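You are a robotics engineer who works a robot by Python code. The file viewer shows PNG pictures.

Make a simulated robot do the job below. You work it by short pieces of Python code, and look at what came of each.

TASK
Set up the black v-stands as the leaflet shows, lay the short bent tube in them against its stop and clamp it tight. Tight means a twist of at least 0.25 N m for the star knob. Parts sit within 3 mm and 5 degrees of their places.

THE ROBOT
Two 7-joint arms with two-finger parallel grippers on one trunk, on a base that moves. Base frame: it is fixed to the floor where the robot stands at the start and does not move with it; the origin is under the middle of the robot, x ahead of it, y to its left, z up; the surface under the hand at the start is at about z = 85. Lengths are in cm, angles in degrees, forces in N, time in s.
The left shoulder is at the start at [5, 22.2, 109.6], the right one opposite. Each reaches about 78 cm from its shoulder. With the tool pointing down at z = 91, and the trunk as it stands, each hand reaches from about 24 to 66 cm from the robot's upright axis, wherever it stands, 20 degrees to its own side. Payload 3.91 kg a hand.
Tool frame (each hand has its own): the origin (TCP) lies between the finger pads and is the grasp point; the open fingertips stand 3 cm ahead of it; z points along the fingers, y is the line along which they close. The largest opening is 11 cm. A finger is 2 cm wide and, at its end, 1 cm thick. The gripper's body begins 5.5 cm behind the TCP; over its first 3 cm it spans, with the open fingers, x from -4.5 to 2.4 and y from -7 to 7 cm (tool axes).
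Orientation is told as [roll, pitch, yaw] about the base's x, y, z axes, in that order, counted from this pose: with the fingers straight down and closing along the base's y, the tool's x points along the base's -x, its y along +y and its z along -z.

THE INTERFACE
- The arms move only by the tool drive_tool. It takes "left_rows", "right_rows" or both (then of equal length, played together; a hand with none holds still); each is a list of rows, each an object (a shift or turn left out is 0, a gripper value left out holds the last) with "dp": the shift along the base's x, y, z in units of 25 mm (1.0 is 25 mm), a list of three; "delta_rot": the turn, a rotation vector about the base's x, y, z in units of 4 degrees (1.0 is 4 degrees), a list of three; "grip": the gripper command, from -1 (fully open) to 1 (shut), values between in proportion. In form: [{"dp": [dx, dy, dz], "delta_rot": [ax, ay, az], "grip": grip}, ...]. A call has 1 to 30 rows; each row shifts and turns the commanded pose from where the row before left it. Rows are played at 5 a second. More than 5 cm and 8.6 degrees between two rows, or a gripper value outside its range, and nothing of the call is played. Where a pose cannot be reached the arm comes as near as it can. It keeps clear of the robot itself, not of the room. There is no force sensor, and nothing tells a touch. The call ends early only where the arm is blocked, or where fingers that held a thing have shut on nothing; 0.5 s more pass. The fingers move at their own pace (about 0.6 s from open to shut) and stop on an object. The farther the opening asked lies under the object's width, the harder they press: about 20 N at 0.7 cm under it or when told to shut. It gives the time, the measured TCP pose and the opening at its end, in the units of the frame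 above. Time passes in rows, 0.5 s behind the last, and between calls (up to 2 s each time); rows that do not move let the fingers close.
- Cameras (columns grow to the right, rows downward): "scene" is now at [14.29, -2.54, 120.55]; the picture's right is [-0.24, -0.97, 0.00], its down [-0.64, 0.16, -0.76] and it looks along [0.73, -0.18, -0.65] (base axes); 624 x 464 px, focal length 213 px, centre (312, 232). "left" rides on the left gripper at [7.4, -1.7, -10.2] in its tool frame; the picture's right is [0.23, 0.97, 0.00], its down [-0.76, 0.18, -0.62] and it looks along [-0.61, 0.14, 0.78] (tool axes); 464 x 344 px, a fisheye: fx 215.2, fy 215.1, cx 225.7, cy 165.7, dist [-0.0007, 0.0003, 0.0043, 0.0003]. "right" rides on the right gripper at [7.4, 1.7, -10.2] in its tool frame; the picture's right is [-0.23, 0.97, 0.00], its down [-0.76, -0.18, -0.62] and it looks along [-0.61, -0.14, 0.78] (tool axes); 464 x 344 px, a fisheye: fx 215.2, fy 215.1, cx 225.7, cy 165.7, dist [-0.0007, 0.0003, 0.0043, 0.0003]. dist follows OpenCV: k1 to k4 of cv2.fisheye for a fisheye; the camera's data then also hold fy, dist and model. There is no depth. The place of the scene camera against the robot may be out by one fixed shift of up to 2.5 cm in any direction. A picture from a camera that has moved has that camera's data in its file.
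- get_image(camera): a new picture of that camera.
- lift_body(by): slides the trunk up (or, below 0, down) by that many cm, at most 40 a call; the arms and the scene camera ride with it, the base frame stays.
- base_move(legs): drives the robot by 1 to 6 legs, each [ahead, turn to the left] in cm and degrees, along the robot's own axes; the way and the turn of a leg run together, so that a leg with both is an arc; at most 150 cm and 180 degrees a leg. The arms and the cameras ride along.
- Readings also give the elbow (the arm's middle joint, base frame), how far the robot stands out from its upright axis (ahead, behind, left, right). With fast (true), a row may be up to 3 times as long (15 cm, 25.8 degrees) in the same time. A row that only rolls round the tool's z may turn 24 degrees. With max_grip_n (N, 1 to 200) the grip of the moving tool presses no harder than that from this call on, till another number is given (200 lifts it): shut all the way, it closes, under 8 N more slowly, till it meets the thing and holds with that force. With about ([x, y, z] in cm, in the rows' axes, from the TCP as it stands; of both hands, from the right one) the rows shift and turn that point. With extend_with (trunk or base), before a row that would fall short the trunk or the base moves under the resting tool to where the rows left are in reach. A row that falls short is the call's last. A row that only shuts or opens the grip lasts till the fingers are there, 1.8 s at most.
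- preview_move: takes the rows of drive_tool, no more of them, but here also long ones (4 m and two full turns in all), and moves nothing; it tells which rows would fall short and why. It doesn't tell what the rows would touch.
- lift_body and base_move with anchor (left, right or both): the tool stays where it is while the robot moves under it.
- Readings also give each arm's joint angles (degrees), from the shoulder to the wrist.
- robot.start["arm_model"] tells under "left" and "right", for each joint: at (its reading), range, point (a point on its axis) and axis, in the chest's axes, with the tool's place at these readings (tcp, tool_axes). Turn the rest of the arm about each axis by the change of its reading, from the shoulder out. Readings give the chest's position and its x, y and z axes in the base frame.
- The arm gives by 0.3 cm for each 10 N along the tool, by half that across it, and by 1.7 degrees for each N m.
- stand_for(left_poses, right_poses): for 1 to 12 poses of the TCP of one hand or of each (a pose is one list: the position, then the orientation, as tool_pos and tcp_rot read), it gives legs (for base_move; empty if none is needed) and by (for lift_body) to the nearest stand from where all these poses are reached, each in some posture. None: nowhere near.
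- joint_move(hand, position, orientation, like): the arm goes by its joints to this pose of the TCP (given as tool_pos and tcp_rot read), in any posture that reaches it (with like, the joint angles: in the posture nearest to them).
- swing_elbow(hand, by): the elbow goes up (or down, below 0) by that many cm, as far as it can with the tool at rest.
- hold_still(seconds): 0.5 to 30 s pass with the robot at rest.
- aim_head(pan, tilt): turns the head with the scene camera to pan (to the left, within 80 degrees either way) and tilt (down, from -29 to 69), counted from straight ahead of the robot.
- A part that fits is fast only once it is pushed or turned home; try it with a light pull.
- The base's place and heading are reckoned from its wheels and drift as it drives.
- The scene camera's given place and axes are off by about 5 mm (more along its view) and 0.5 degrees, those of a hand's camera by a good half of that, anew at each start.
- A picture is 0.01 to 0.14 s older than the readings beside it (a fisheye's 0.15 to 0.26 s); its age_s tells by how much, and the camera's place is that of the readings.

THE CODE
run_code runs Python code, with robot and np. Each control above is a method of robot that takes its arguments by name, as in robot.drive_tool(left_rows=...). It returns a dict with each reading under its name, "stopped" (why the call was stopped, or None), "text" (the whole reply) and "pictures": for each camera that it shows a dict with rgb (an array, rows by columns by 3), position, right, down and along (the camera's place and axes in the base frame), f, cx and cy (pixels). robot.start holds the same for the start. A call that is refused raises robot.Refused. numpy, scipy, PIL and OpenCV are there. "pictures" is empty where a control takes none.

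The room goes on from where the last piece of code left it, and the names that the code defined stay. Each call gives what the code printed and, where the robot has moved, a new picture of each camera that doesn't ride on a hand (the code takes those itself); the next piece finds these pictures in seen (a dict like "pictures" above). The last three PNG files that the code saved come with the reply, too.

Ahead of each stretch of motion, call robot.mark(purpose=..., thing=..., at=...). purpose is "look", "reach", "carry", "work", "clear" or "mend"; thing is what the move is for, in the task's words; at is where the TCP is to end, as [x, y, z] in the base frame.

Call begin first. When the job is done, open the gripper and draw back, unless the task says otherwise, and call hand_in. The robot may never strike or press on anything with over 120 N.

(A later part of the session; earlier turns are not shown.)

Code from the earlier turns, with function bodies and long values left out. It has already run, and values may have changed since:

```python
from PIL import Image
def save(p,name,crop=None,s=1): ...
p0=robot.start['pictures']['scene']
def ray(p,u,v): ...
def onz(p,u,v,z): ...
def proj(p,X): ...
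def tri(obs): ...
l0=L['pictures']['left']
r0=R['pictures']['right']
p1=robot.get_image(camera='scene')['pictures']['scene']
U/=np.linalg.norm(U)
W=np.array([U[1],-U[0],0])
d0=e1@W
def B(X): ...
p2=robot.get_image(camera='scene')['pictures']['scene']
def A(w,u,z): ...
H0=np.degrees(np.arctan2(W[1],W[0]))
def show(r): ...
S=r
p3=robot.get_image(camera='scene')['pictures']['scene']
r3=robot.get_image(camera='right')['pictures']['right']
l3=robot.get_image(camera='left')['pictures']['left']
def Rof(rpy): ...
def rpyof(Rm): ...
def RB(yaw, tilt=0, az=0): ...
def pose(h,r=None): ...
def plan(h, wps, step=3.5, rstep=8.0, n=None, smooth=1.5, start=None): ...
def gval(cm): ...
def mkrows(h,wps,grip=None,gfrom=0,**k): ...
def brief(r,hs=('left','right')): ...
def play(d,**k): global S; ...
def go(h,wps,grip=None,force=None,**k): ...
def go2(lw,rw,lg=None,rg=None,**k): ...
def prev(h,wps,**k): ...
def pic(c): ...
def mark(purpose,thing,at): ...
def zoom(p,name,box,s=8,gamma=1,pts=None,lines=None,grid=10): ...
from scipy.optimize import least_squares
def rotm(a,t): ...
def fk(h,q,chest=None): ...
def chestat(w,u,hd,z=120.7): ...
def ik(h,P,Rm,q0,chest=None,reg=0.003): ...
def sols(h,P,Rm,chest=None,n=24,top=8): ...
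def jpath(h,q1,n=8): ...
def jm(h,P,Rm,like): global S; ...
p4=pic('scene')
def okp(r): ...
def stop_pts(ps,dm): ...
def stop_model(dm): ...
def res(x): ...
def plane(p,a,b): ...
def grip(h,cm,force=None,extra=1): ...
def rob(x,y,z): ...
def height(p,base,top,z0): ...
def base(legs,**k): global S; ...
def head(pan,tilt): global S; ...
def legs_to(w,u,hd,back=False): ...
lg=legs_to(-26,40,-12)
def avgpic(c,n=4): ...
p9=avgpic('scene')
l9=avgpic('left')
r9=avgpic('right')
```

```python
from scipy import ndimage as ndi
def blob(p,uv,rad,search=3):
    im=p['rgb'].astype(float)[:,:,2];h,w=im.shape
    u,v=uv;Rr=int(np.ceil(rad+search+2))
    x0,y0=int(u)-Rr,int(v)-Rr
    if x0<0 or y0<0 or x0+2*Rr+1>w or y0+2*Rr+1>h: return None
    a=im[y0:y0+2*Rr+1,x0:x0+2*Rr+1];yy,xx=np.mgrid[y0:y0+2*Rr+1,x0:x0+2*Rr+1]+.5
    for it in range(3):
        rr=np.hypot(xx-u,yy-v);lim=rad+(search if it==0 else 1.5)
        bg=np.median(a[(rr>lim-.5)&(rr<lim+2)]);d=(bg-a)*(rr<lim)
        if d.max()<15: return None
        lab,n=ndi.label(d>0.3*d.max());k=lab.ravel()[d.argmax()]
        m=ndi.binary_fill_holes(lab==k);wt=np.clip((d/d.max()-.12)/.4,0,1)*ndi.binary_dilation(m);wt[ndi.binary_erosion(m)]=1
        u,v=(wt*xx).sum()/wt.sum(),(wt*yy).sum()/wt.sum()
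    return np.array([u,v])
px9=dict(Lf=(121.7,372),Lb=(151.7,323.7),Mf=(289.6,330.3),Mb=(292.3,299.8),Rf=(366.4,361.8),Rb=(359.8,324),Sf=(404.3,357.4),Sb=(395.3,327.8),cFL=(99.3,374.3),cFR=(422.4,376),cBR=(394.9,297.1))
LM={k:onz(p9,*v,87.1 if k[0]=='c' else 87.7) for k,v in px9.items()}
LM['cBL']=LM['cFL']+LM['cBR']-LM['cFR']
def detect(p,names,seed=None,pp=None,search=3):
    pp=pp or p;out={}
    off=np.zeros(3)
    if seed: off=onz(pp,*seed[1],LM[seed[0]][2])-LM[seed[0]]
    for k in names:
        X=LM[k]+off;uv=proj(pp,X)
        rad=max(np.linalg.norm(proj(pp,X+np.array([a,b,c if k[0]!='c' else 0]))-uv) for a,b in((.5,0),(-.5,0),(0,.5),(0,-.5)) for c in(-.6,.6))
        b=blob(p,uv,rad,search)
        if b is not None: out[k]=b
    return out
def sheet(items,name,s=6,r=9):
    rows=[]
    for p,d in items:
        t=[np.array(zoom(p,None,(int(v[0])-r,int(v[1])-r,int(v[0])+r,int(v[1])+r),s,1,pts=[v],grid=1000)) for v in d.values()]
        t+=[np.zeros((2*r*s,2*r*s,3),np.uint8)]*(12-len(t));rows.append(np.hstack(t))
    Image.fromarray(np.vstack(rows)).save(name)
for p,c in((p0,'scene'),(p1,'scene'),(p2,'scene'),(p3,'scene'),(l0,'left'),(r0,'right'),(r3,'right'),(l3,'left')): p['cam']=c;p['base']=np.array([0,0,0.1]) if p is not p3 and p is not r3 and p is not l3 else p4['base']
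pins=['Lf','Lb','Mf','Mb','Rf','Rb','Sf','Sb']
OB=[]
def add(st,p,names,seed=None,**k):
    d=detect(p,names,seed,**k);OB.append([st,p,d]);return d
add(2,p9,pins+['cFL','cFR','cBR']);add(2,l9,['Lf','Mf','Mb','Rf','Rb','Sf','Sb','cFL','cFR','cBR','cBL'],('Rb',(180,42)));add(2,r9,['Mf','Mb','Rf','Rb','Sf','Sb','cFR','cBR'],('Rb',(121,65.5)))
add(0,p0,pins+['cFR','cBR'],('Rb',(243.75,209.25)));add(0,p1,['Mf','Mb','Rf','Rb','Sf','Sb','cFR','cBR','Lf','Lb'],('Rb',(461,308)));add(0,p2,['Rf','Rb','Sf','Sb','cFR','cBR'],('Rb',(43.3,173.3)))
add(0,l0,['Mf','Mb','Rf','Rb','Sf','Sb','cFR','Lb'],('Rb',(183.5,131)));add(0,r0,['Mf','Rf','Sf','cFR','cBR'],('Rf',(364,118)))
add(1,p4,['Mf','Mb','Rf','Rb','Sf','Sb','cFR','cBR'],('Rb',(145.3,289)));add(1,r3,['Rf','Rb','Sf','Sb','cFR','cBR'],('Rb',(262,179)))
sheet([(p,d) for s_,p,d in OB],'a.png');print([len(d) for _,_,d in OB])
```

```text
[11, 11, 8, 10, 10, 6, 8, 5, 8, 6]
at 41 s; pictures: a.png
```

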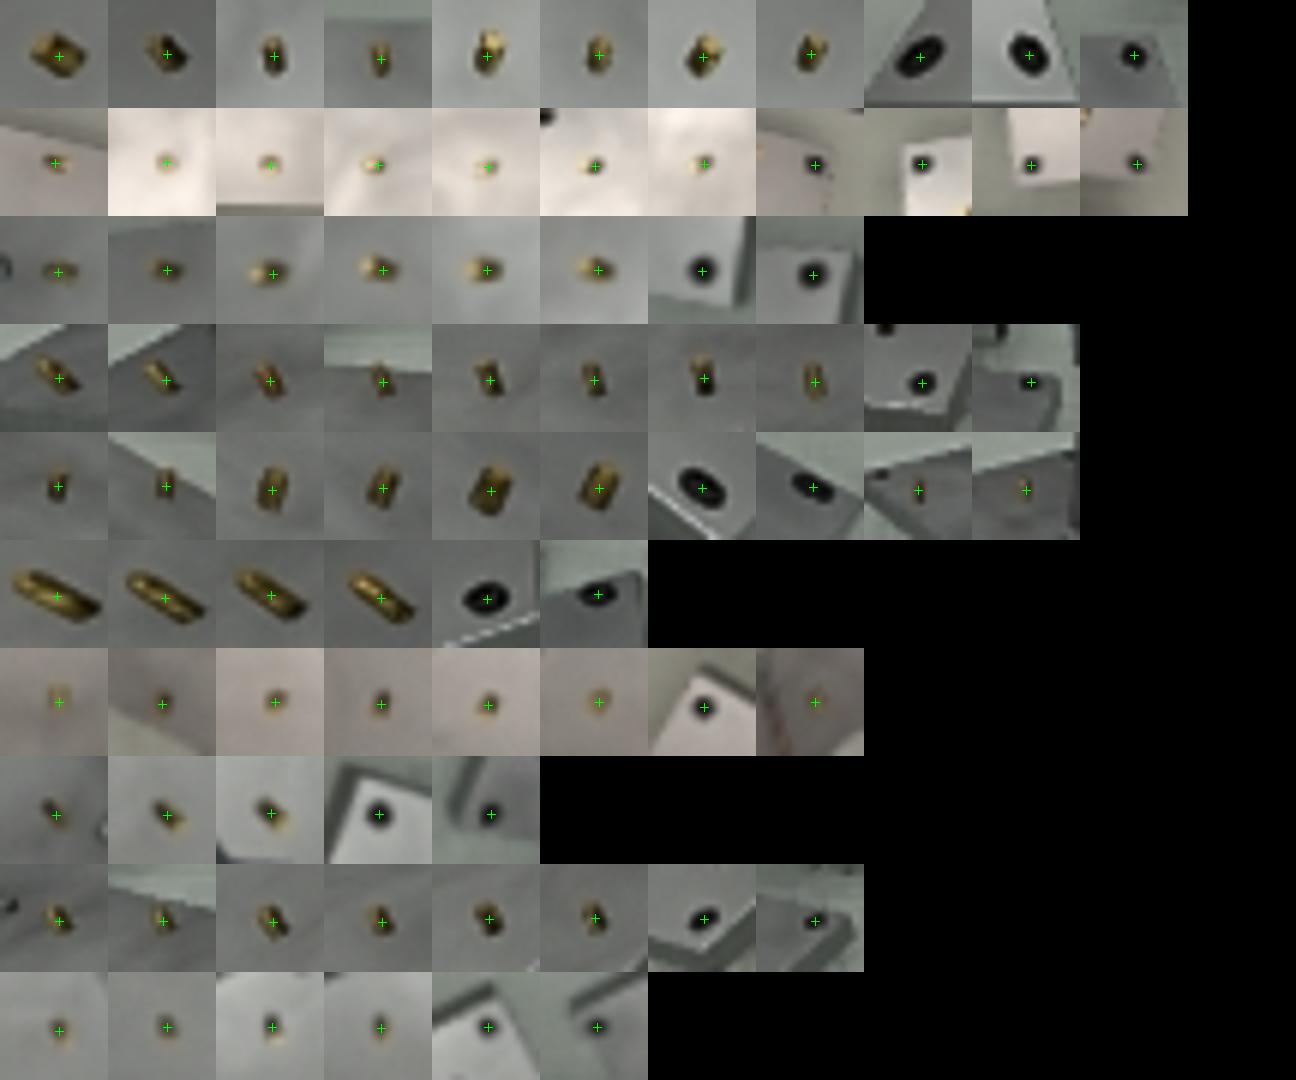

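```python
from scipy.sparse import lil_matrix
CAL={c:np.zeros(6) for c in('scene','left','right')};SH=np.zeros(3)
G=np.array([73.5,43.5,28.3,20.9,4,13.3,12,19.5,5.7,13.2,6.6,12.6,87.7,87.1,21,77.])
ST={i:np.array([*(W*d0)[:2],H0]) for i in range(3)}
XL={}   # extra landmarks, plate frame
def lms(g,xl={}):
    d=dict(Lf=(g[4],g[0],g[12]),Lb=(g[5],g[0],g[12]),Mf=(g[6],g[1],g[12]),Mb=(g[7],g[1],g[12]),Rf=(g[8],g[2],g[12]),Rb=(g[9],g[2],g[12]),Sf=(g[10],g[3],g[12]),Sb=(g[11],g[3],g[12]),cFR=(3,18,g[13]),cBR=(g[14],18,g[13]),cFL=(3,g[15],g[13]),cBL=(g[14],g[15],g[13]))
    d.update(xl);return d
def rz(a): a=np.radians(a);return np.array([[np.cos(a),-np.sin(a),0],[np.sin(a),np.cos(a),0],[0,0,1]])
def rv(v):
    n=np.linalg.norm(v);return rotm(v/n,np.radians(n)) if n>1e-12 else np.eye(3)
def corr(p,st,cal=None,sh=None,nz=None):
    # camera in the plate frame
    cal=CAL[p['cam']] if cal is None else cal;sh=SH if sh is None else sh
    if isinstance(st,int): st=ST[st]
    if 'M' not in p:
        u_,_,vt=np.linalg.svd(np.array([p['right'],p['down'],p['along']]).T);p['M']=u_@vt
    c=cal+(nz if nz is not None else 0)
    o=p['position']+p['M']@c[:3]+(rz(p['base'][2])@sh if p['cam']=='scene' else 0);M=p['M']@rv(c[3:])
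    Q=rz(-st[2]);o=Q@(o-[st[0],st[1],0]);M=Q@M
    q=dict(p);q.update(position=o,right=M[:,0],down=M[:,1],along=M[:,2]);return q
NS=np.array([.05,.05,.05,.08,.08,.08])
def BA(verbose=True):
    global G,SH
    cs=list(CAL);sts=sorted(ST);xn=list(XL)
    x0=np.concatenate([G,SH]+[CAL[c] for c in cs]+[ST[i] for i in sts]+[XL[k] for k in xn]+[o[1].get('nz',np.zeros(6)) for o in OB])
    i1=19;i2=i1+18;i3=i2+3*len(sts);i4=i3+3*len(xn)
    def one(x,j):
        st,p,d=OB[j];Lm=lms(x[:16],{k:x[i3+3*i:i3+3*i+3] for i,k in enumerate(xn)})
        ci=i1+6*cs.index(p['cam']);si=i2+3*sts.index(st);nz=x[i4+6*j:i4+6*j+6]
        q=corr(p,x[si:si+3],x[ci:ci+6],x[16:19],nz)
        sg=np.array([.25 if k[0]=='c' else .45 for k in d])[:,None]
        return np.concatenate([((proj(q,np.array([Lm[k] for k in d]))-np.array(list(d.values())))/sg).ravel(),nz/NS])
    pr=np.concatenate([[1.2]*3,[.4,.4,.6,.4,.4,.4],[.2,.2,.3,.25,.25,.25]*2])
    def f(x): return np.concatenate([one(x,j) for j in range(len(OB))]+[x[16:i2]/pr])
    ns=[2*len(o[2])+6 for o in OB];J=lil_matrix((sum(ns)+21,len(x0)),dtype=int);J[:,:i4]=1;k=0
    for j,n in enumerate(ns): J[k:k+n,i4+6*j:i4+6*j+6]=1;k+=n
    from scipy.optimize._numdiff import approx_derivative,group_columns
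    gr=group_columns(J)
    s=least_squares(f,x0,jac=lambda x:approx_derivative(f,x,method='2-point',abs_step=1e-5,sparsity=(J,gr)).toarray(),loss='soft_l1',f_scale=2,max_nfev=40);x=s.x
    G=x[:16];SH=x[16:19]
    for i,c in enumerate(cs): CAL[c]=x[i1+6*i:i1+6*i+6]
    for i,k in enumerate(sts): ST[k]=x[i2+3*i:i2+3*i+3]
    for i,k in enumerate(xn): XL[k]=x[i3+3*i:i3+3*i+3]
    for j,o in enumerate(OB): o[1]['nz']=x[i4+6*j:i4+6*j+6]
    if verbose:
        sd=np.sqrt(np.diag(np.linalg.pinv(s.jac.T@s.jac)))
        print('G',G,'\nsd',sd[:16],'\nSH',SH)
        for i,c in enumerate(cs):print(c,CAL[c],sd[i1+6*i:i1+6*i+6])
        print({k:v.round(2) for k,v in ST.items()},XL);print('rms',[round(float(np.sqrt(np.mean(one(x,j)**2))),2) for j in range(len(OB))])
def usestand(i):
    global CUR,H0,W,U,LM
    CUR=i;H0=ST[i][2];W=rz(H0)[:,0];U=rz(H0)[:,1];LM={k:np.array(v,float) for k,v in lms(G,XL).items()}
def A(w,u,z): return rz(ST[CUR][2])@np.array([w,u,z],float)+[ST[CUR][0],ST[CUR][1],0]
def B(X): return rz(-ST[CUR][2])@(np.array(X,float)-[ST[CUR][0],ST[CUR][1],0])
def C(p,st=None): return corr(p,p.get('st',CUR) if st is None else st,nz=p.get('nz'))
for o in OB: o[1]['st']=o[0]
import time;t=time.time();BA();usestand(2);print(time.time()-t)
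```

```text
G [72.75 42.8  27.79 20.46  3.2  12.43 11.09 18.48  5.09 12.5   5.91 11.71 87.61 87.09 19.62 77.08] 
sd [0.33 0.15 0.07 0.03 0.06 0.1  0.07 0.11 0.05 0.07 0.05 0.07 0.35 0.36 0.1  0.35] 
SH [-0.13 -0.3  -1.27]
scene [ 0.29 -0.89 -0.09 -0.06 -0.52 -0.07] [0.15 0.26 0.24 0.11 0.14 0.11]
left [-0.08  0.19  0.06 -0.03 -0.21 -0.17] [0.18 0.18 0.22 0.15 0.17 0.17]
right [-0.04  0.05  0.14 -0.06 -0.1   0.04] [0.13 0.15 0.21 0.16 0.14 0.16]
{0: array([ 41.77, -17.3 , -22.6 ]), 1: array([ 42.91, -16.99, -22.01]), 2: array([ 41.71, -17.39, -23.43])} {}
rms [0.34, 0.47, 0.45, 0.25, 0.32, 0.25, 0.57, 0.38, 0.29, 0.4]
0.6049213409423828
at 41 s; pictures: none, as the robot has not moved
```

```python
zoom(p9,'a.png',(325,198,420,262),14,0.45)
zoom(p9,'b.png',(75,212,140,285),13,0.45)
zoom(l9,'c.png',(135,105,210,165),14,0.45)
```

```text
at 41 s; pictures: a.png, b.png, c.png
```

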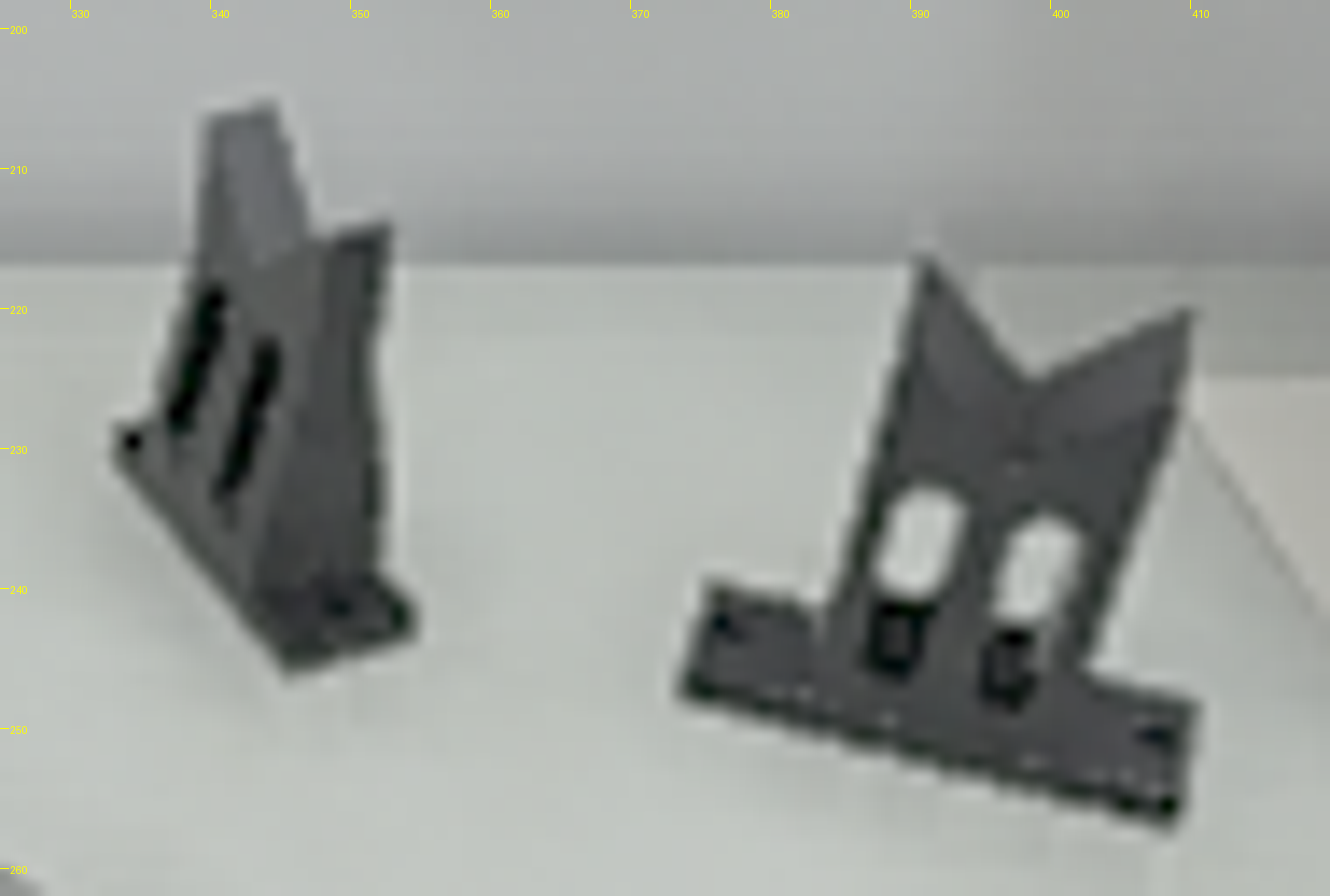

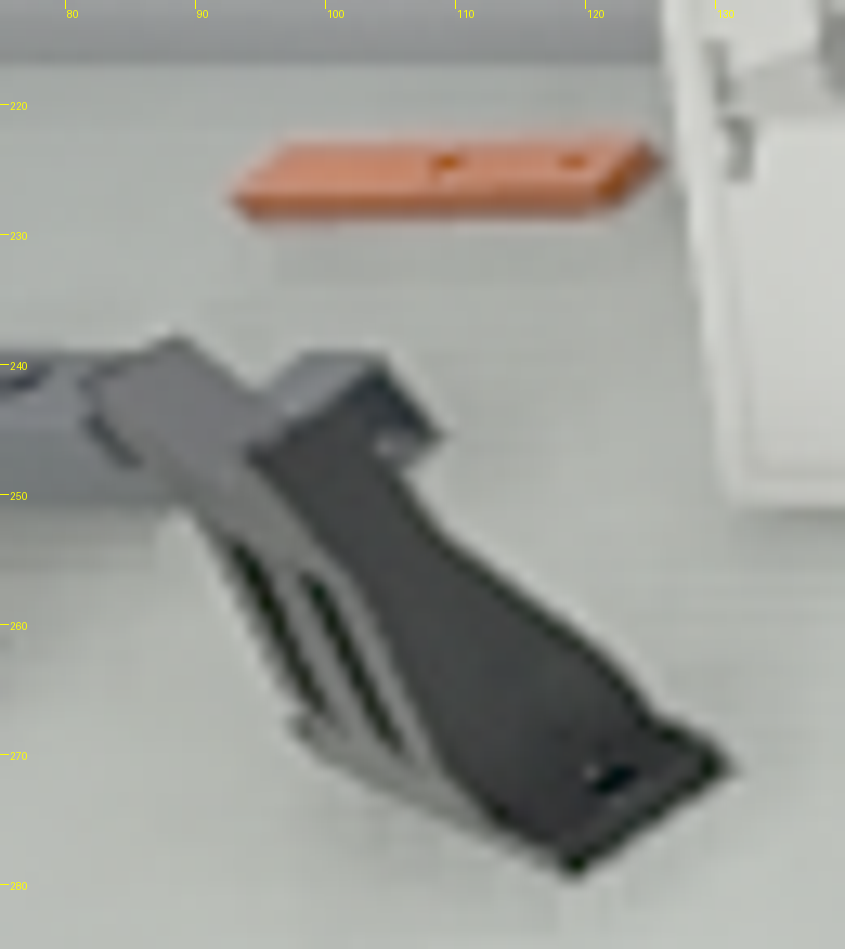

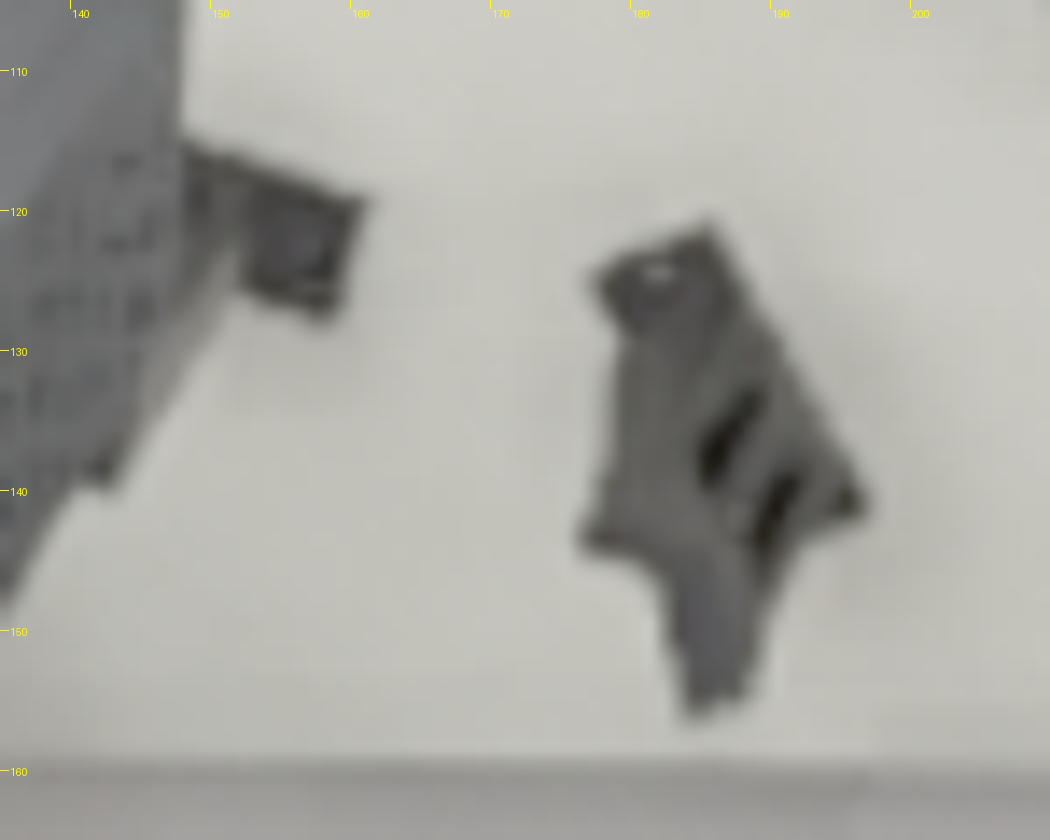

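```python
def vmodel(dm):
    Lf,Wf,Hf,Lt,Wt,Ht,Hv,Xh=dm;d={}
    for a,sx in(('N',-1),('F',1)):
        for b,sy in(('L',1),('R',-1)):
            d['f'+a+b+'0']=(sx*Lf,sy*Wf,0);d['f'+a+b+'1']=(sx*Lf,sy*Wf,Hf);d['t'+a+b]=(sx*Lt,sy*Wt,Ht);d['v'+b]=(0,sy*Wt,Hv)
        d['h'+a]=(sx*Xh,0,Hf);d['h'+a+'m']=(sx*Xh,0,Hf/2);d['h'+a+'0']=(sx*Xh,0,0)
    return {k:np.array(v,float) for k,v in d.items()}
def placed(m,ps,z=85.): return {k:rz(ps[2])@v+[ps[0],ps[1],z] for k,v in m.items()}
def fitparts(model,dm0,parts,dsd=1.0,zsd=0.15):
    n=len(parts);dm0=np.array(dm0,float)
    cs=[[(C(p),d) for p,d in ob] for ps,ob in parts]
    def f(x):
        o=[];m=model(x[3*n+1:])
        for i in range(n):
            P=placed(m,x[3*i:3*i+3],x[3*n])
            for q,d in cs[i]:
                for k,uv in d.items(): o+=list((proj(q,P[k])-uv)/.5)
        return np.array(o+[(x[3*n]-85)/zsd]+list((x[3*n+1:]-dm0)/dsd))
    s=least_squares(f,np.concatenate([ps for ps,ob in parts]+[[85],dm0]),loss='soft_l1',f_scale=2)
    print('poses',s.x[:3*n].reshape(n,3),'z',s.x[3*n].round(2),'dm',s.x[3*n+1:],'\nres px',(s.fun[:-len(dm0)-1]*.5).round(1))
    return s.x[:3*n].reshape(n,3),s.x[3*n],s.x[3*n+1:]
ov2=[(p9,dict(fFL0=(373.3,247.8),fNL0=(409,257.3),fFR1=(375.5,239),fNR1=(410.7,248.2),tFR=(390.8,215.8),tNR=(410.5,219.7),vR=(398.7,225.5),hF=(377,242.5),hN=(407.5,250.5))),
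(p4,dict(tFL=(224.7,232),tFR=(232.3,228.8),tNL=(233,236.3),tNR=(240.7,233),fFL0=(226,253.3),fNL0=(242.2,263.3),fNR0=(249.5,259))),
(p1,dict(tFL=(591,271.3),tFR=(605,270),fFL0=(554.5,300.3),fNL0=(614,336.7),vR=(614.7,286.5),hF=(566.5,298.8),hN=(618.3,329))),
(l9,dict(fFL0=(161.5,119.3),fFR1=(158.7,128.3)))]
(ps2,),z2,dm2=fitparts(vmodel,[5.5,1.8,1,3,1.8,11,8,4.6],[([39,13,72],ov2)])
ov1=[(p9,dict(fNL0=(345.5,246.5),fNR0=(355,243.3),fFL0=(333,231),tFL=(339.5,206.3),tFR=(344.7,205),tNR=(353.2,213.7),hN=(349.2,241.3))),
(l9,dict(fNL0=(185.8,120.7),fNR0=(177.3,124.2),tNR=(176,144))),
(p1,dict(tFL=(529.3,240),tFR=(538.3,241.2),tNL=(532,247),tNR=(541.3,248.3),fNL0=(513.5,281),fNR0=(530,285.7))),
(p4,dict(tFL=(210.2,218.7),tFR=(214.8,218.3),tNL=(206.8,224),fNL0=(209.3,249.3),fNR0=(217.8,248.7),fFR0=(223,238)))]
ov3=[(p9,dict(fNL0=(119,279.8),fNR0=(132,271),tNL=(93.5,246.5),tFR=(88.8,237.7),tFL=(80.8,241.3),fFL0=(99.5,270),hN=(122,271.7)))]
(ps1,ps3),z1,dm1=fitparts(vmodel,[4.6,1.8,1,3,1,11,8,3.7],[([43,27,22],ov1),([30,95,25],ov3)])
q9=C(p9)
for n,(u,v,z) in dict(laserBL=(435,263,85),laserback=(410,225,85),tubeleafBR=(263,250.5,85),tubeleafBL=(130.5,250.5,85),s2hole=(109.3,224.7,86.2),s2hole2=(119,224.5,86.2),wall=(300,216.5,85),edge=(312,404,85),sqend=(109,245.5,85)).items(): print(n,onz(q9,u,v,z))
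print('leafTR',tri([(q9,260,151),(C(l9),267,204)]),'leafTL',tri([(q9,118,151.3),(C(l9),381,199.5)]))
print('robot',B([*S['robot x, y, heading'][:2],0]),S['robot x, y, heading'][2]-H0)
```

```text
poses [[38.63 13.1  67.02]] z 85.32 dm [ 5.41  1.67  1.14  2.69  1.74 10.86  8.34  4.59] 
res px [-0.3  0.4 -0.2  0.3  0.   0.3 -0.1 -0.2 -0.1  0.6 -0.5  0.7 -0.6 -0.2  0.2  0.5 -0.1  0.2 -0.3 -0.2  0.3 -0.3 -0.4 -0.2  0.1 -0.4  0.1 -0.  -0.2
 -0.1 -0.2  0.2  0.1 -0.3 -0.3 -0.   0.3  0.3  0.1  0.1  0.3  0.3  0.2  0.   0.3 -0.1  0.4  0.3  0.1  0.5]
poses [[44.75 27.66 23.38]
 [29.69 94.83 67.28]] z 85.31 dm [ 4.51  1.74  1.1   2.71  0.9  10.84  8.    3.78] 
res px [-0.1  0.2 -0.3  0.6 -0.4  0.  -0.1  0.3 -0.3  0.4  0.2  0.3  0.1  0.1  0.4  0.2  0.4  0.3  0.2  0.3  0.5 -0.4  0.1  0.1  0.4 -0.4  0.3  0.2  0.
  0.3 -0.   0.3  0.1 -0.1 -0.1  0.1 -0.3  0.1 -0.1 -0.   0.  -0.  -0.2  0.2  0.2 -0.1 -0.2 -0.1  0.1  0.4  0.2 -0.4  0.1  0.1 -0.3  0.1 -0.2  0.1]
laserBL [33.05  1.59 85.  ]
laserback [52.2   2.22 85.  ]
tubeleafBR [38.44 53.95 85.  ]
tubeleafBL [38.41 96.59 85.  ]
s2hole [ 50.82 112.19  86.2 ]
s2hole2 [ 50.94 108.72  86.2 ]
wall [57.85 43.09 85.  ]
edge [-0.64 38.04 85.  ]
sqend [ 40.81 105.38  85.  ]
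leafTR (array([ 51.9 ,  53.25, 111.96]), [array([ 0.4, -0. ]), array([ 0.4, -0.1])]) leafTL (array([ 52.2 ,  95.03, 111.87]), [array([1. , 0.1]), array([ 0.6, -0.1])])
robot [-26.65  39.44   0.  ] -12.167643700657397
at 41 s; pictures: none, as the robot has not moved
```

```python
def graspV(ps,zt,tilt,leanF=True,camtop=True,dx=0):
    a=ps[2] if leanF else ps[2]+180
    return A(ps[0]+dx*np.cos(np.radians(a)),ps[1]+dx*np.sin(np.radians(a)),zt),RB(a+180 if camtop else a,tilt,a)
Pg,Rg=graspV(ps2,92.5,20,False)
for hd in(-45,-55):
    print(hd);o=sols('left',Pg,Rg,chestat(-26.65,39.44,hd),n=8,top=4)
Pp,Rp=graspV([7.8,72.75,0],94.5,20)
for hd in(5,20):
    print(hd);o=sols('left',Pp,Rp,chestat(-26.65,39.44,hd),n=8,top=4)
    print('v3');o=sols('left',*graspV(ps3,94.5,10),chestat(-26.65,39.44,hd),n=8,top=3)
```

```text
-45
none
-55
7 35 [ 65.  41. -53.  43. -99.  80. -63.] elb [ 22.  41. 112.]
3 27 [ 88.   4. 116.  43. -89. -76.  72.] elb [ 15.  26. 119.]
5 23 [  56.   30.  -14.   43. -133.   92.  -69.] elb [ 19.  38. 108.]
0 0 [  98.   36. -147.   43.  -21.   56.  -78.] elb [ 22.  37. 122.]
5
5 14 [   9.   66.  -18.  130. -126.   84.   38.] elb [-22.  89. 108.]
4 12 [ -54.  107.   30.  130. -117.   53.   59.] elb [-17.  91. 125.]
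v3
none
20
0 26 [  97.   54. -116.  118. -112.   57.   51.] elb [-20.  90. 122.]
5 21 [  34.   43.  -38.  118. -132.   94.   28.] elb [-23.  85. 103.]
v3
none
at 41 s; pictures: none, as the robot has not moved
```

```python
print('pick v2');o=sols('left',*graspV(ps2,92.5,12,False),chestat(-26.65,39.44,-62),n=6,top=4)
for hd in(-12,-28):
    ch=chestat(-26.65,39.44,hd);print('==',hd)
    for n,(P,Rm) in dict(v2pl=graspV([7.8,72.75,0],94.5,12),v2up=graspV([7.8,74,0],112,12),v3=graspV(ps3,94.5,15),v1=graspV(ps1,94.5,30),rpl=graspV([8.8,27.8,0],96.5,30),mpl=graspV([14.8,42.8,180],96.5,15,True,False)).items():
        print(n);o=sols('left',P,Rm,ch,n=6,top=2)
    print('stop');o=sols('right',A(9.2,20.7,98.4),RB(0,25,180),ch,n=6,top=2)
```

```text
pick v2
5 20 [  49.   40.  -17.   53. -130.   95.  -62.] elb [ 21.  38. 107.]
0 0 [ 103.   46. -147.   53.  -37.   55.  -66.] elb [ 24.  37. 124.]
2 0 [  49.   25.   15.   53. -164.  104.  -75.] elb [ 17.  33. 105.]
== -12
v2pl
1 8 [  90.  108. -109.  136. -112.   68.   44.] elb [-18.  90. 120.]
5 5 [ -23.   39.   34.  136. -130.  110.   20.] elb [-20.  81.  99.]
v2up
1 11 [109. 106. -82. 133. -83. 104.  39.] elb [-17.  90. 119.]
0 0 [  86.  -15.   63.  133.   87.  115. -103.] elb [ 10.  48. 119.]
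v3
5 3 [  42.   49.    6.   50. -161.   94.   44.] elb [  2.  79. 107.]
3 0 [  86.   21.  104.   51.  -98.  -63. -172.] elb [ 12.  67. 119.]
v1
none
rpl
5 0 [  59.    3.  -80.  109. -148.  115.  101.] elb [  8.  54. 106.]
1 0 [ 131.  -23. -134.  109.   89.  -45.  -43.] elb [  1.  43. 137.]
mpl
1 0 [ 122.   15. -147.   99.  -38.   52.   53.] elb [  9.  61. 135.]
stop
1 14 [ 113.   16. -133.   90.  -46.   75. -142.] elb [ -1.   4. 131.]
0 0 [  69.   25.  -71.   90.  -88.  115. -125.] elb [ -3.   1. 112.]
== -28
v2pl
4 0 [ -66.   31.   64.  140. -117.   87.   22.] elb [-23.  82. 110.]
5 0 [ -33.   16.   65.  140. -132.  115.    3.] elb [-20.  73.  97.]
v2up
0 7 [ 102.    7.   69.  137.   78.  100. -117.] elb [ 16.  48. 128.]
1 7 [ 93. 139. -66. 137. -78.  99.  27.] elb [-21.  85. 120.]
v3
4 10 [ -56.   80.   49.   61. -104.   73.   61.] elb [  0.  84. 118.]
5 0 [  10.   54.   48.   61. -164.   98.   38.] elb [  4.  77. 105.]
v1
3 8 [  79.  -11.   77.   10. -103.  -65. -119.] elb [ 12.  40. 116.]
2 2 [  84.  -10.  135.   11. -162.  -61. -116.] elb [ 12.  40. 116.]
rpl
1 18 [ 116.    4. -129.  122. -106.   70.  146.] elb [ 12.  44. 133.]
5 0 [  67.   20.  -86.  122. -136.  115.  120.] elb [ 15.  52. 110.]
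mpl
4 0 [-66. 127.  48. 115. -69.  67.  77.] elb [ 15.  68. 127.]
stop
1 11 [ 111.   -9. -136.   70.  -34.   80. -156.] elb [ -5.  10. 130.]
0 0 [  75.    2.  -78.   70.  -92.  115. -138.] elb [ -7.   5. 113.]
at 41 s; pictures: none, as the robot has not moved
```

```python
def newstand():
    i=max(ST)+1;ST[i]=ST[CUR].copy();usestand(i);return i
def reg(p,names,search=3.5,rmax=1.6):
    p['st']=CUR;q=C(p);d=detect(p,names,None,q,search)
    if len(d)>=3:
        e={k:d[k]-proj(q,LM[k]) for k in d};print(p['cam'],{k:v.round(1).tolist() for k,v in e.items()})
    if d: OB.append([CUR,p,d])
    return d
def over(p,name,box=None,s=2.4,gamma=.8,extra=[],grid=50):
    q=C(p);box=box or (0,0,p['rgb'].shape[1],p['rgb'].shape[0])
    zoom(p,name,box,s,gamma,pts=[proj(q,v) for v in list(LM.values())+list(extra)],grid=grid)
Pg,Rg=graspV(ps2,92.4,12,False)
mark('reach','thick black v-stand',Pg)
base([[0,-50]]);head(42,42);newstand()
wps=[(A(33,24,116),RB(45,8,-113)),(Pg-Rg[:,2]*11,Rg)]
prev('left',wps)
p10=pic('scene');l10=pic('left');over(p10,'a.png',extra=placed(vmodel(dm2),ps2,z2).values());over(l10,'l.png')
```

```text
base [-26.78  39.4    0.  ] -62.3 [44.0, 29.3, 33.4, 57.9]
t 43.7 stopped: None
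  left B [  0.92   9.33 141.51] rot [0.1, 0.0, -85.8] yawB -62.4 open 11.0 q [153.9, 10.4, -122.0, 54.9, -30.6, 115.4, -140.1] elbB [  5.3   34.41 146.72]
  right B [-37.12  -9.26 117.17] rot [0.0, 24.6, 129.1] yawB 152.5 open 3.19 q [59.7, 76.9, -25.8, 119.3, -81.0, 98.7, 6.1] elbB [-66.09   4.72 118.13]
20 every row is in reach
at 45 s; pictures: scene, a.png, l.png
```

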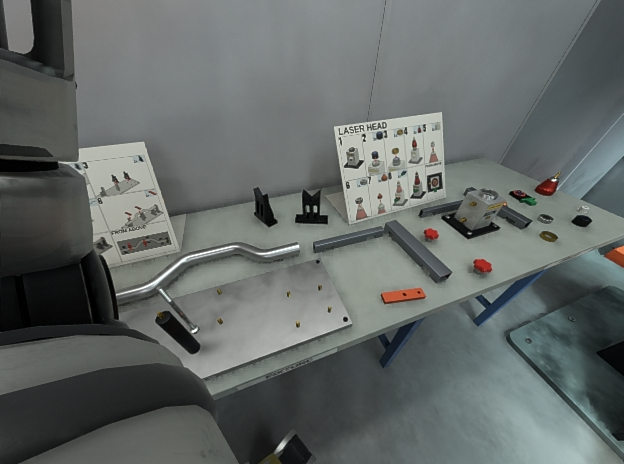

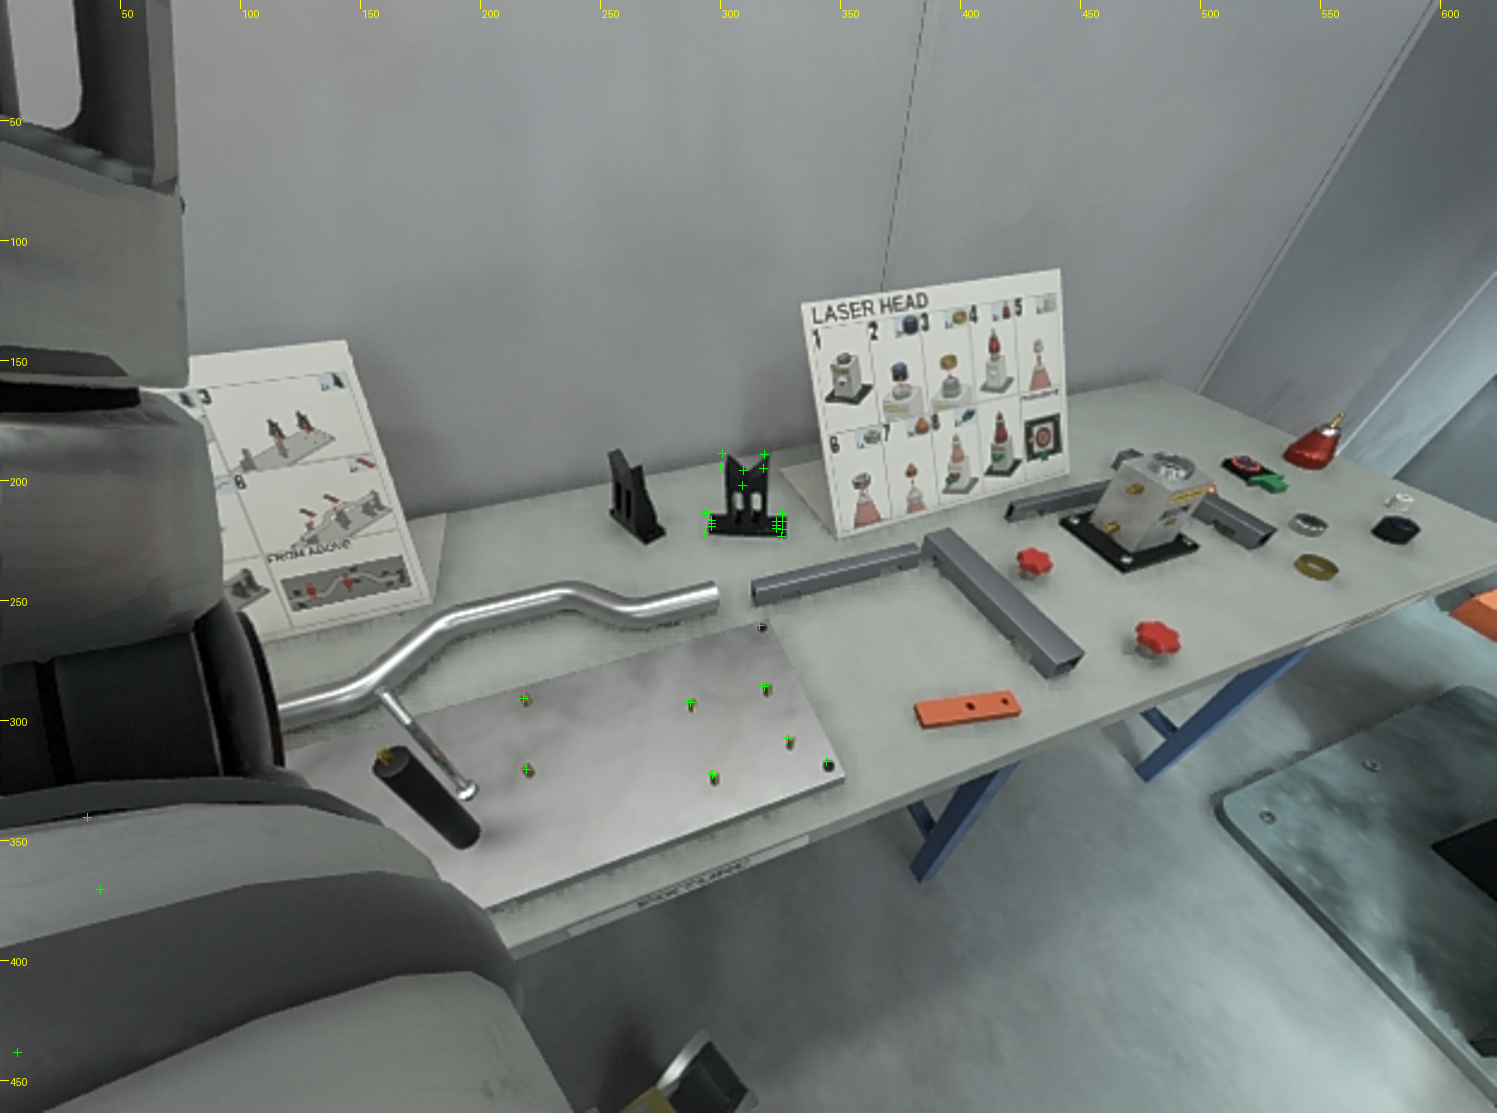

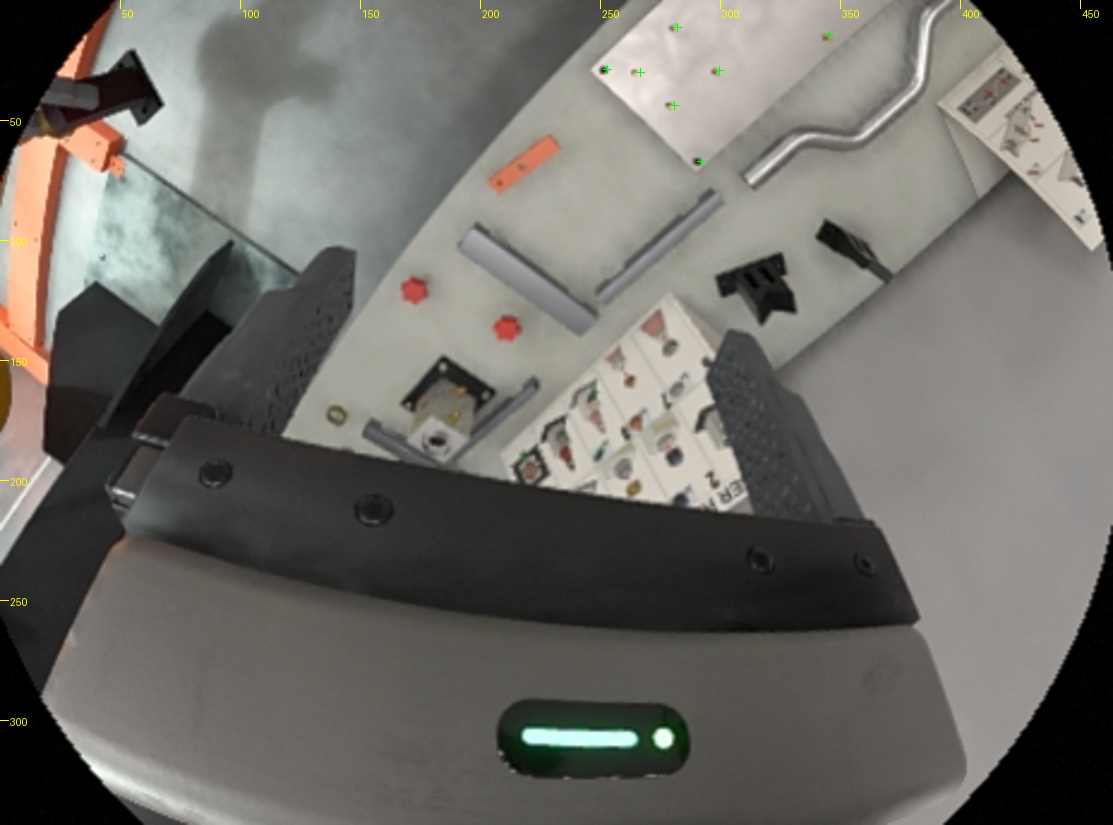

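```python
reg(p10,['Mf','Mb','Rf','Rb','Sf','Sb','cFR','cBR']);reg(l10,['Mb','Rf','Rb','Sf','Sb','cFR','cBR'])
BA();usestand(CUR)
(ps2,),z2,dm2=fitparts(vmodel,dm2,[(ps2,ov2)])
Pg,Rg=graspV(ps2,92.4,12,False)
wps=[(A(32,15,116),RB(40,8,-113)),(Pg-Rg[:,2]*11,Rg)]
if okp(prev('left',wps)):
    go('left',wps,grip=7)
    l11=pic('left');p11=pic('scene');l11['st']=p11['st']=CUR
    over(l11,'l.png',(0,0,464,240),3.2,.55,extra=placed(vmodel(dm2),ps2,z2).values())
```

```text
scene {'Mf': [0.7, 0.8], 'Mb': [1.2, 0.6], 'Rf': [0.9, 2.0], 'Rb': [0.9, 1.1], 'Sf': [1.3, 2.0], 'Sb': [1.3, 1.6], 'cFR': [1.2, 2.2], 'cBR': [1.5, 1.3]}
left {'Mb': [-0.7, 0.9], 'Rf': [-1.5, 0.3], 'Rb': [-1.7, 0.4], 'Sf': [-2.1, 0.2], 'Sb': [-2.0, 0.3], 'cFR': [-1.5, 0.2], 'cBR': [-1.8, 0.3]}
G [72.67 42.77 27.77 20.45  3.2  12.41 11.08 18.47  5.08 12.49  5.89 11.69 87.69 87.16 19.59 77.  ] 
sd [0.32 0.14 0.06 0.03 0.06 0.1  0.07 0.1  0.04 0.07 0.04 0.06 0.35 0.35 0.1  0.34] 
SH [-0.01 -0.2  -1.45]
scene [ 0.41 -1.01 -0.26 -0.04 -0.48 -0.05] [0.14 0.24 0.22 0.11 0.14 0.11]
left [-0.07  0.17  0.04 -0.02 -0.27 -0.18] [0.18 0.18 0.22 0.15 0.17 0.16]
right [-0.04  0.06  0.14 -0.04 -0.1   0.06] [0.13 0.15 0.21 0.16 0.14 0.16]
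{0: array([ 41.75, -17.34, -22.63]), 1: array([ 42.84, -17.02, -22.05]), 2: array([ 41.71, -17.43, -23.46]), 3: array([ 41.02, -17.33, -24.12])} {}
rms [0.29, 0.44, 0.44, 0.26, 0.41, 0.26, 0.62, 0.34, 0.23, 0.37, 0.25, 0.41]
poses [[38.59 13.11 66.98]] z 85.37 dm [ 5.4   1.68  1.13  2.69  1.73 10.85  8.33  4.58] 
res px [-0.4  0.4 -0.2  0.4 -0.   0.3 -0.2 -0.2 -0.1  0.6 -0.5  0.8 -0.6 -0.2  0.1  0.5 -0.2  0.2 -0.3 -0.2  0.2 -0.2 -0.4 -0.1  0.1 -0.4  0.1  0.  -0.3
 -0.1 -0.2  0.2  0.2 -0.4 -0.3 -0.1  0.4  0.3  0.2  0.1  0.4  0.2  0.2  0.   0.4 -0.1  0.5  0.2  0.2  0.5]
19 every row is in reach
t 49.8 stopped: None
  left B [ 39.57  15.22 103.06] rot [-0.1, 12.1, 42.7] yawB 66.8 open 6.99 q [109.6, 58.9, -122.3, 60.8, -63.6, 74.8, -55.5] elbB [ 24.94  42.58 125.08]
at 50 s; pictures: scene, l.png
```

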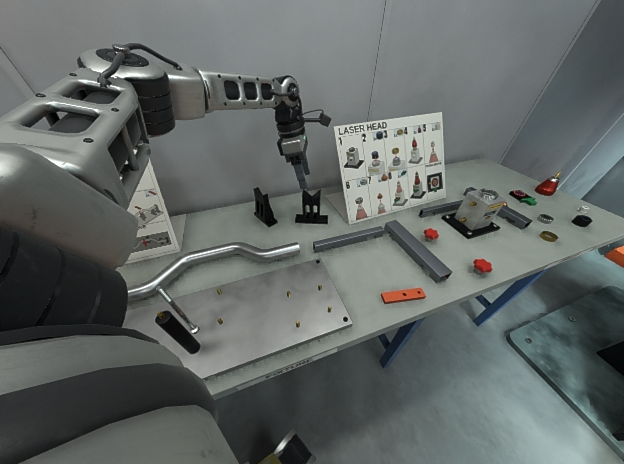

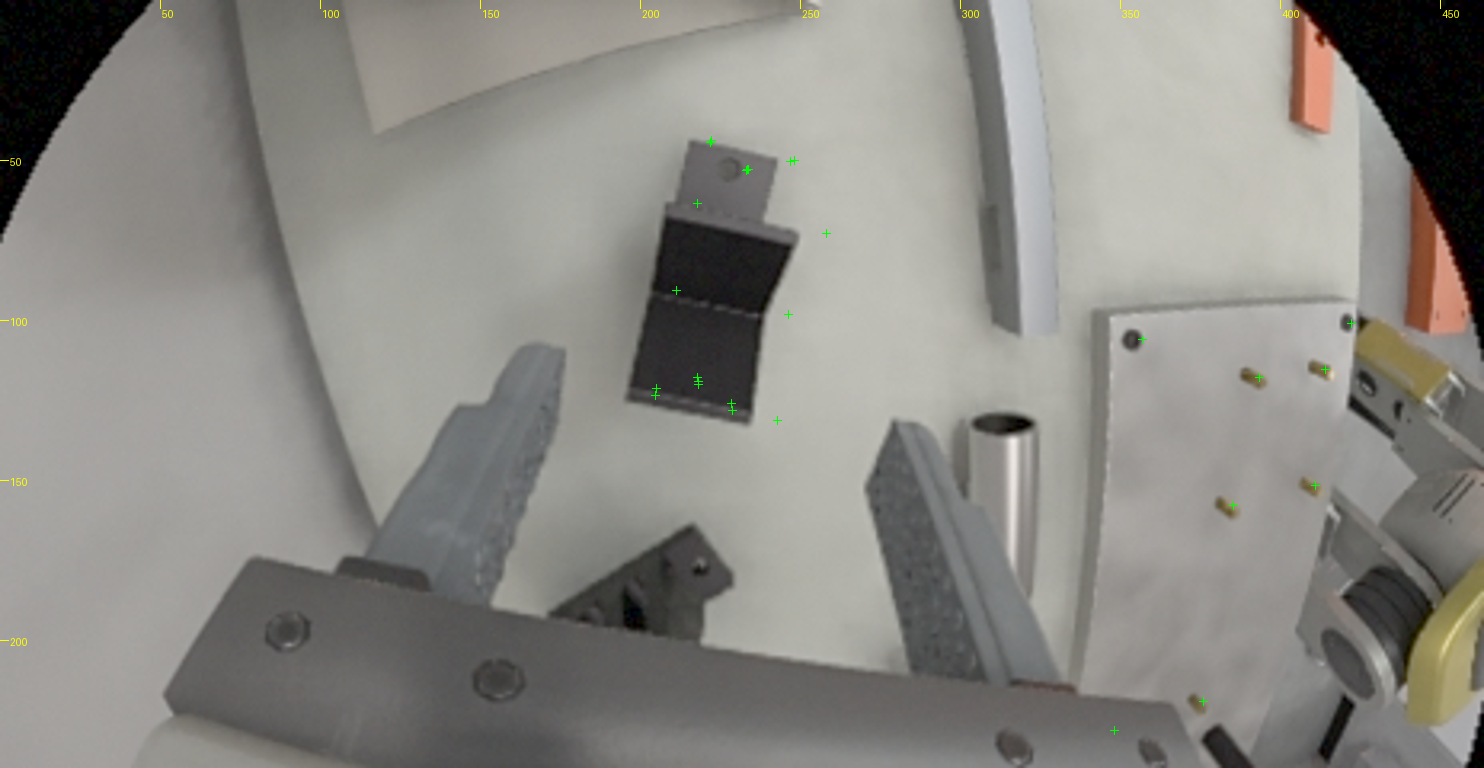

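```python
l11=avgpic('left');reg(l11,['Mb','Rf','Rb','Sb','cBR'],4)
BA();usestand(CUR)
zoom(l11,'a.png',(185,35,265,140),10,.55);p11=avgpic('scene');p11['st']=CUR;p11['nz']=p10['nz'];zoom(p11,'b.png',(245,175,340,235),14,.45)
zoom(l10,'c.png',(290,85,380,145),14,.45)
```

```text
left {'Rf': [-1.7, 0.4], 'Rb': [-2.1, 0.7], 'Sb': [-1.8, 0.3], 'cBR': [-2.9, 0.3]}
G [72.87 42.86 27.81 20.46  3.2  12.44 11.1  18.52  5.08 12.52  5.9  11.71 87.49 86.94 19.66 77.21] 
sd [0.13 0.06 0.03 0.03 0.06 0.08 0.05 0.06 0.04 0.05 0.04 0.04 0.2  0.2  0.04 0.13] 
SH [-0.15 -0.07 -1.5 ]
scene [ 0.43 -1.04 -0.21 -0.04 -0.48 -0.05] [0.13 0.23 0.21 0.11 0.11 0.09]
left [ 0.07  0.19  0.06 -0.01 -0.24 -0.18] [0.13 0.15 0.2  0.15 0.13 0.13]
right [-0.04  0.05  0.15 -0.03 -0.08  0.05] [0.13 0.14 0.21 0.16 0.14 0.13]
{0: array([ 41.83, -17.22, -22.62]), 1: array([ 42.87, -16.89, -22.06]), 2: array([ 41.75, -17.36, -23.45]), 3: array([ 41.22, -17.3 , -24.12])} {}
rms [0.29, 0.45, 0.46, 0.26, 0.4, 0.21, 0.64, 0.36, 0.21, 0.38, 0.25, 0.41, 0.28]
at 50 s; pictures: a.png, b.png, c.png
```

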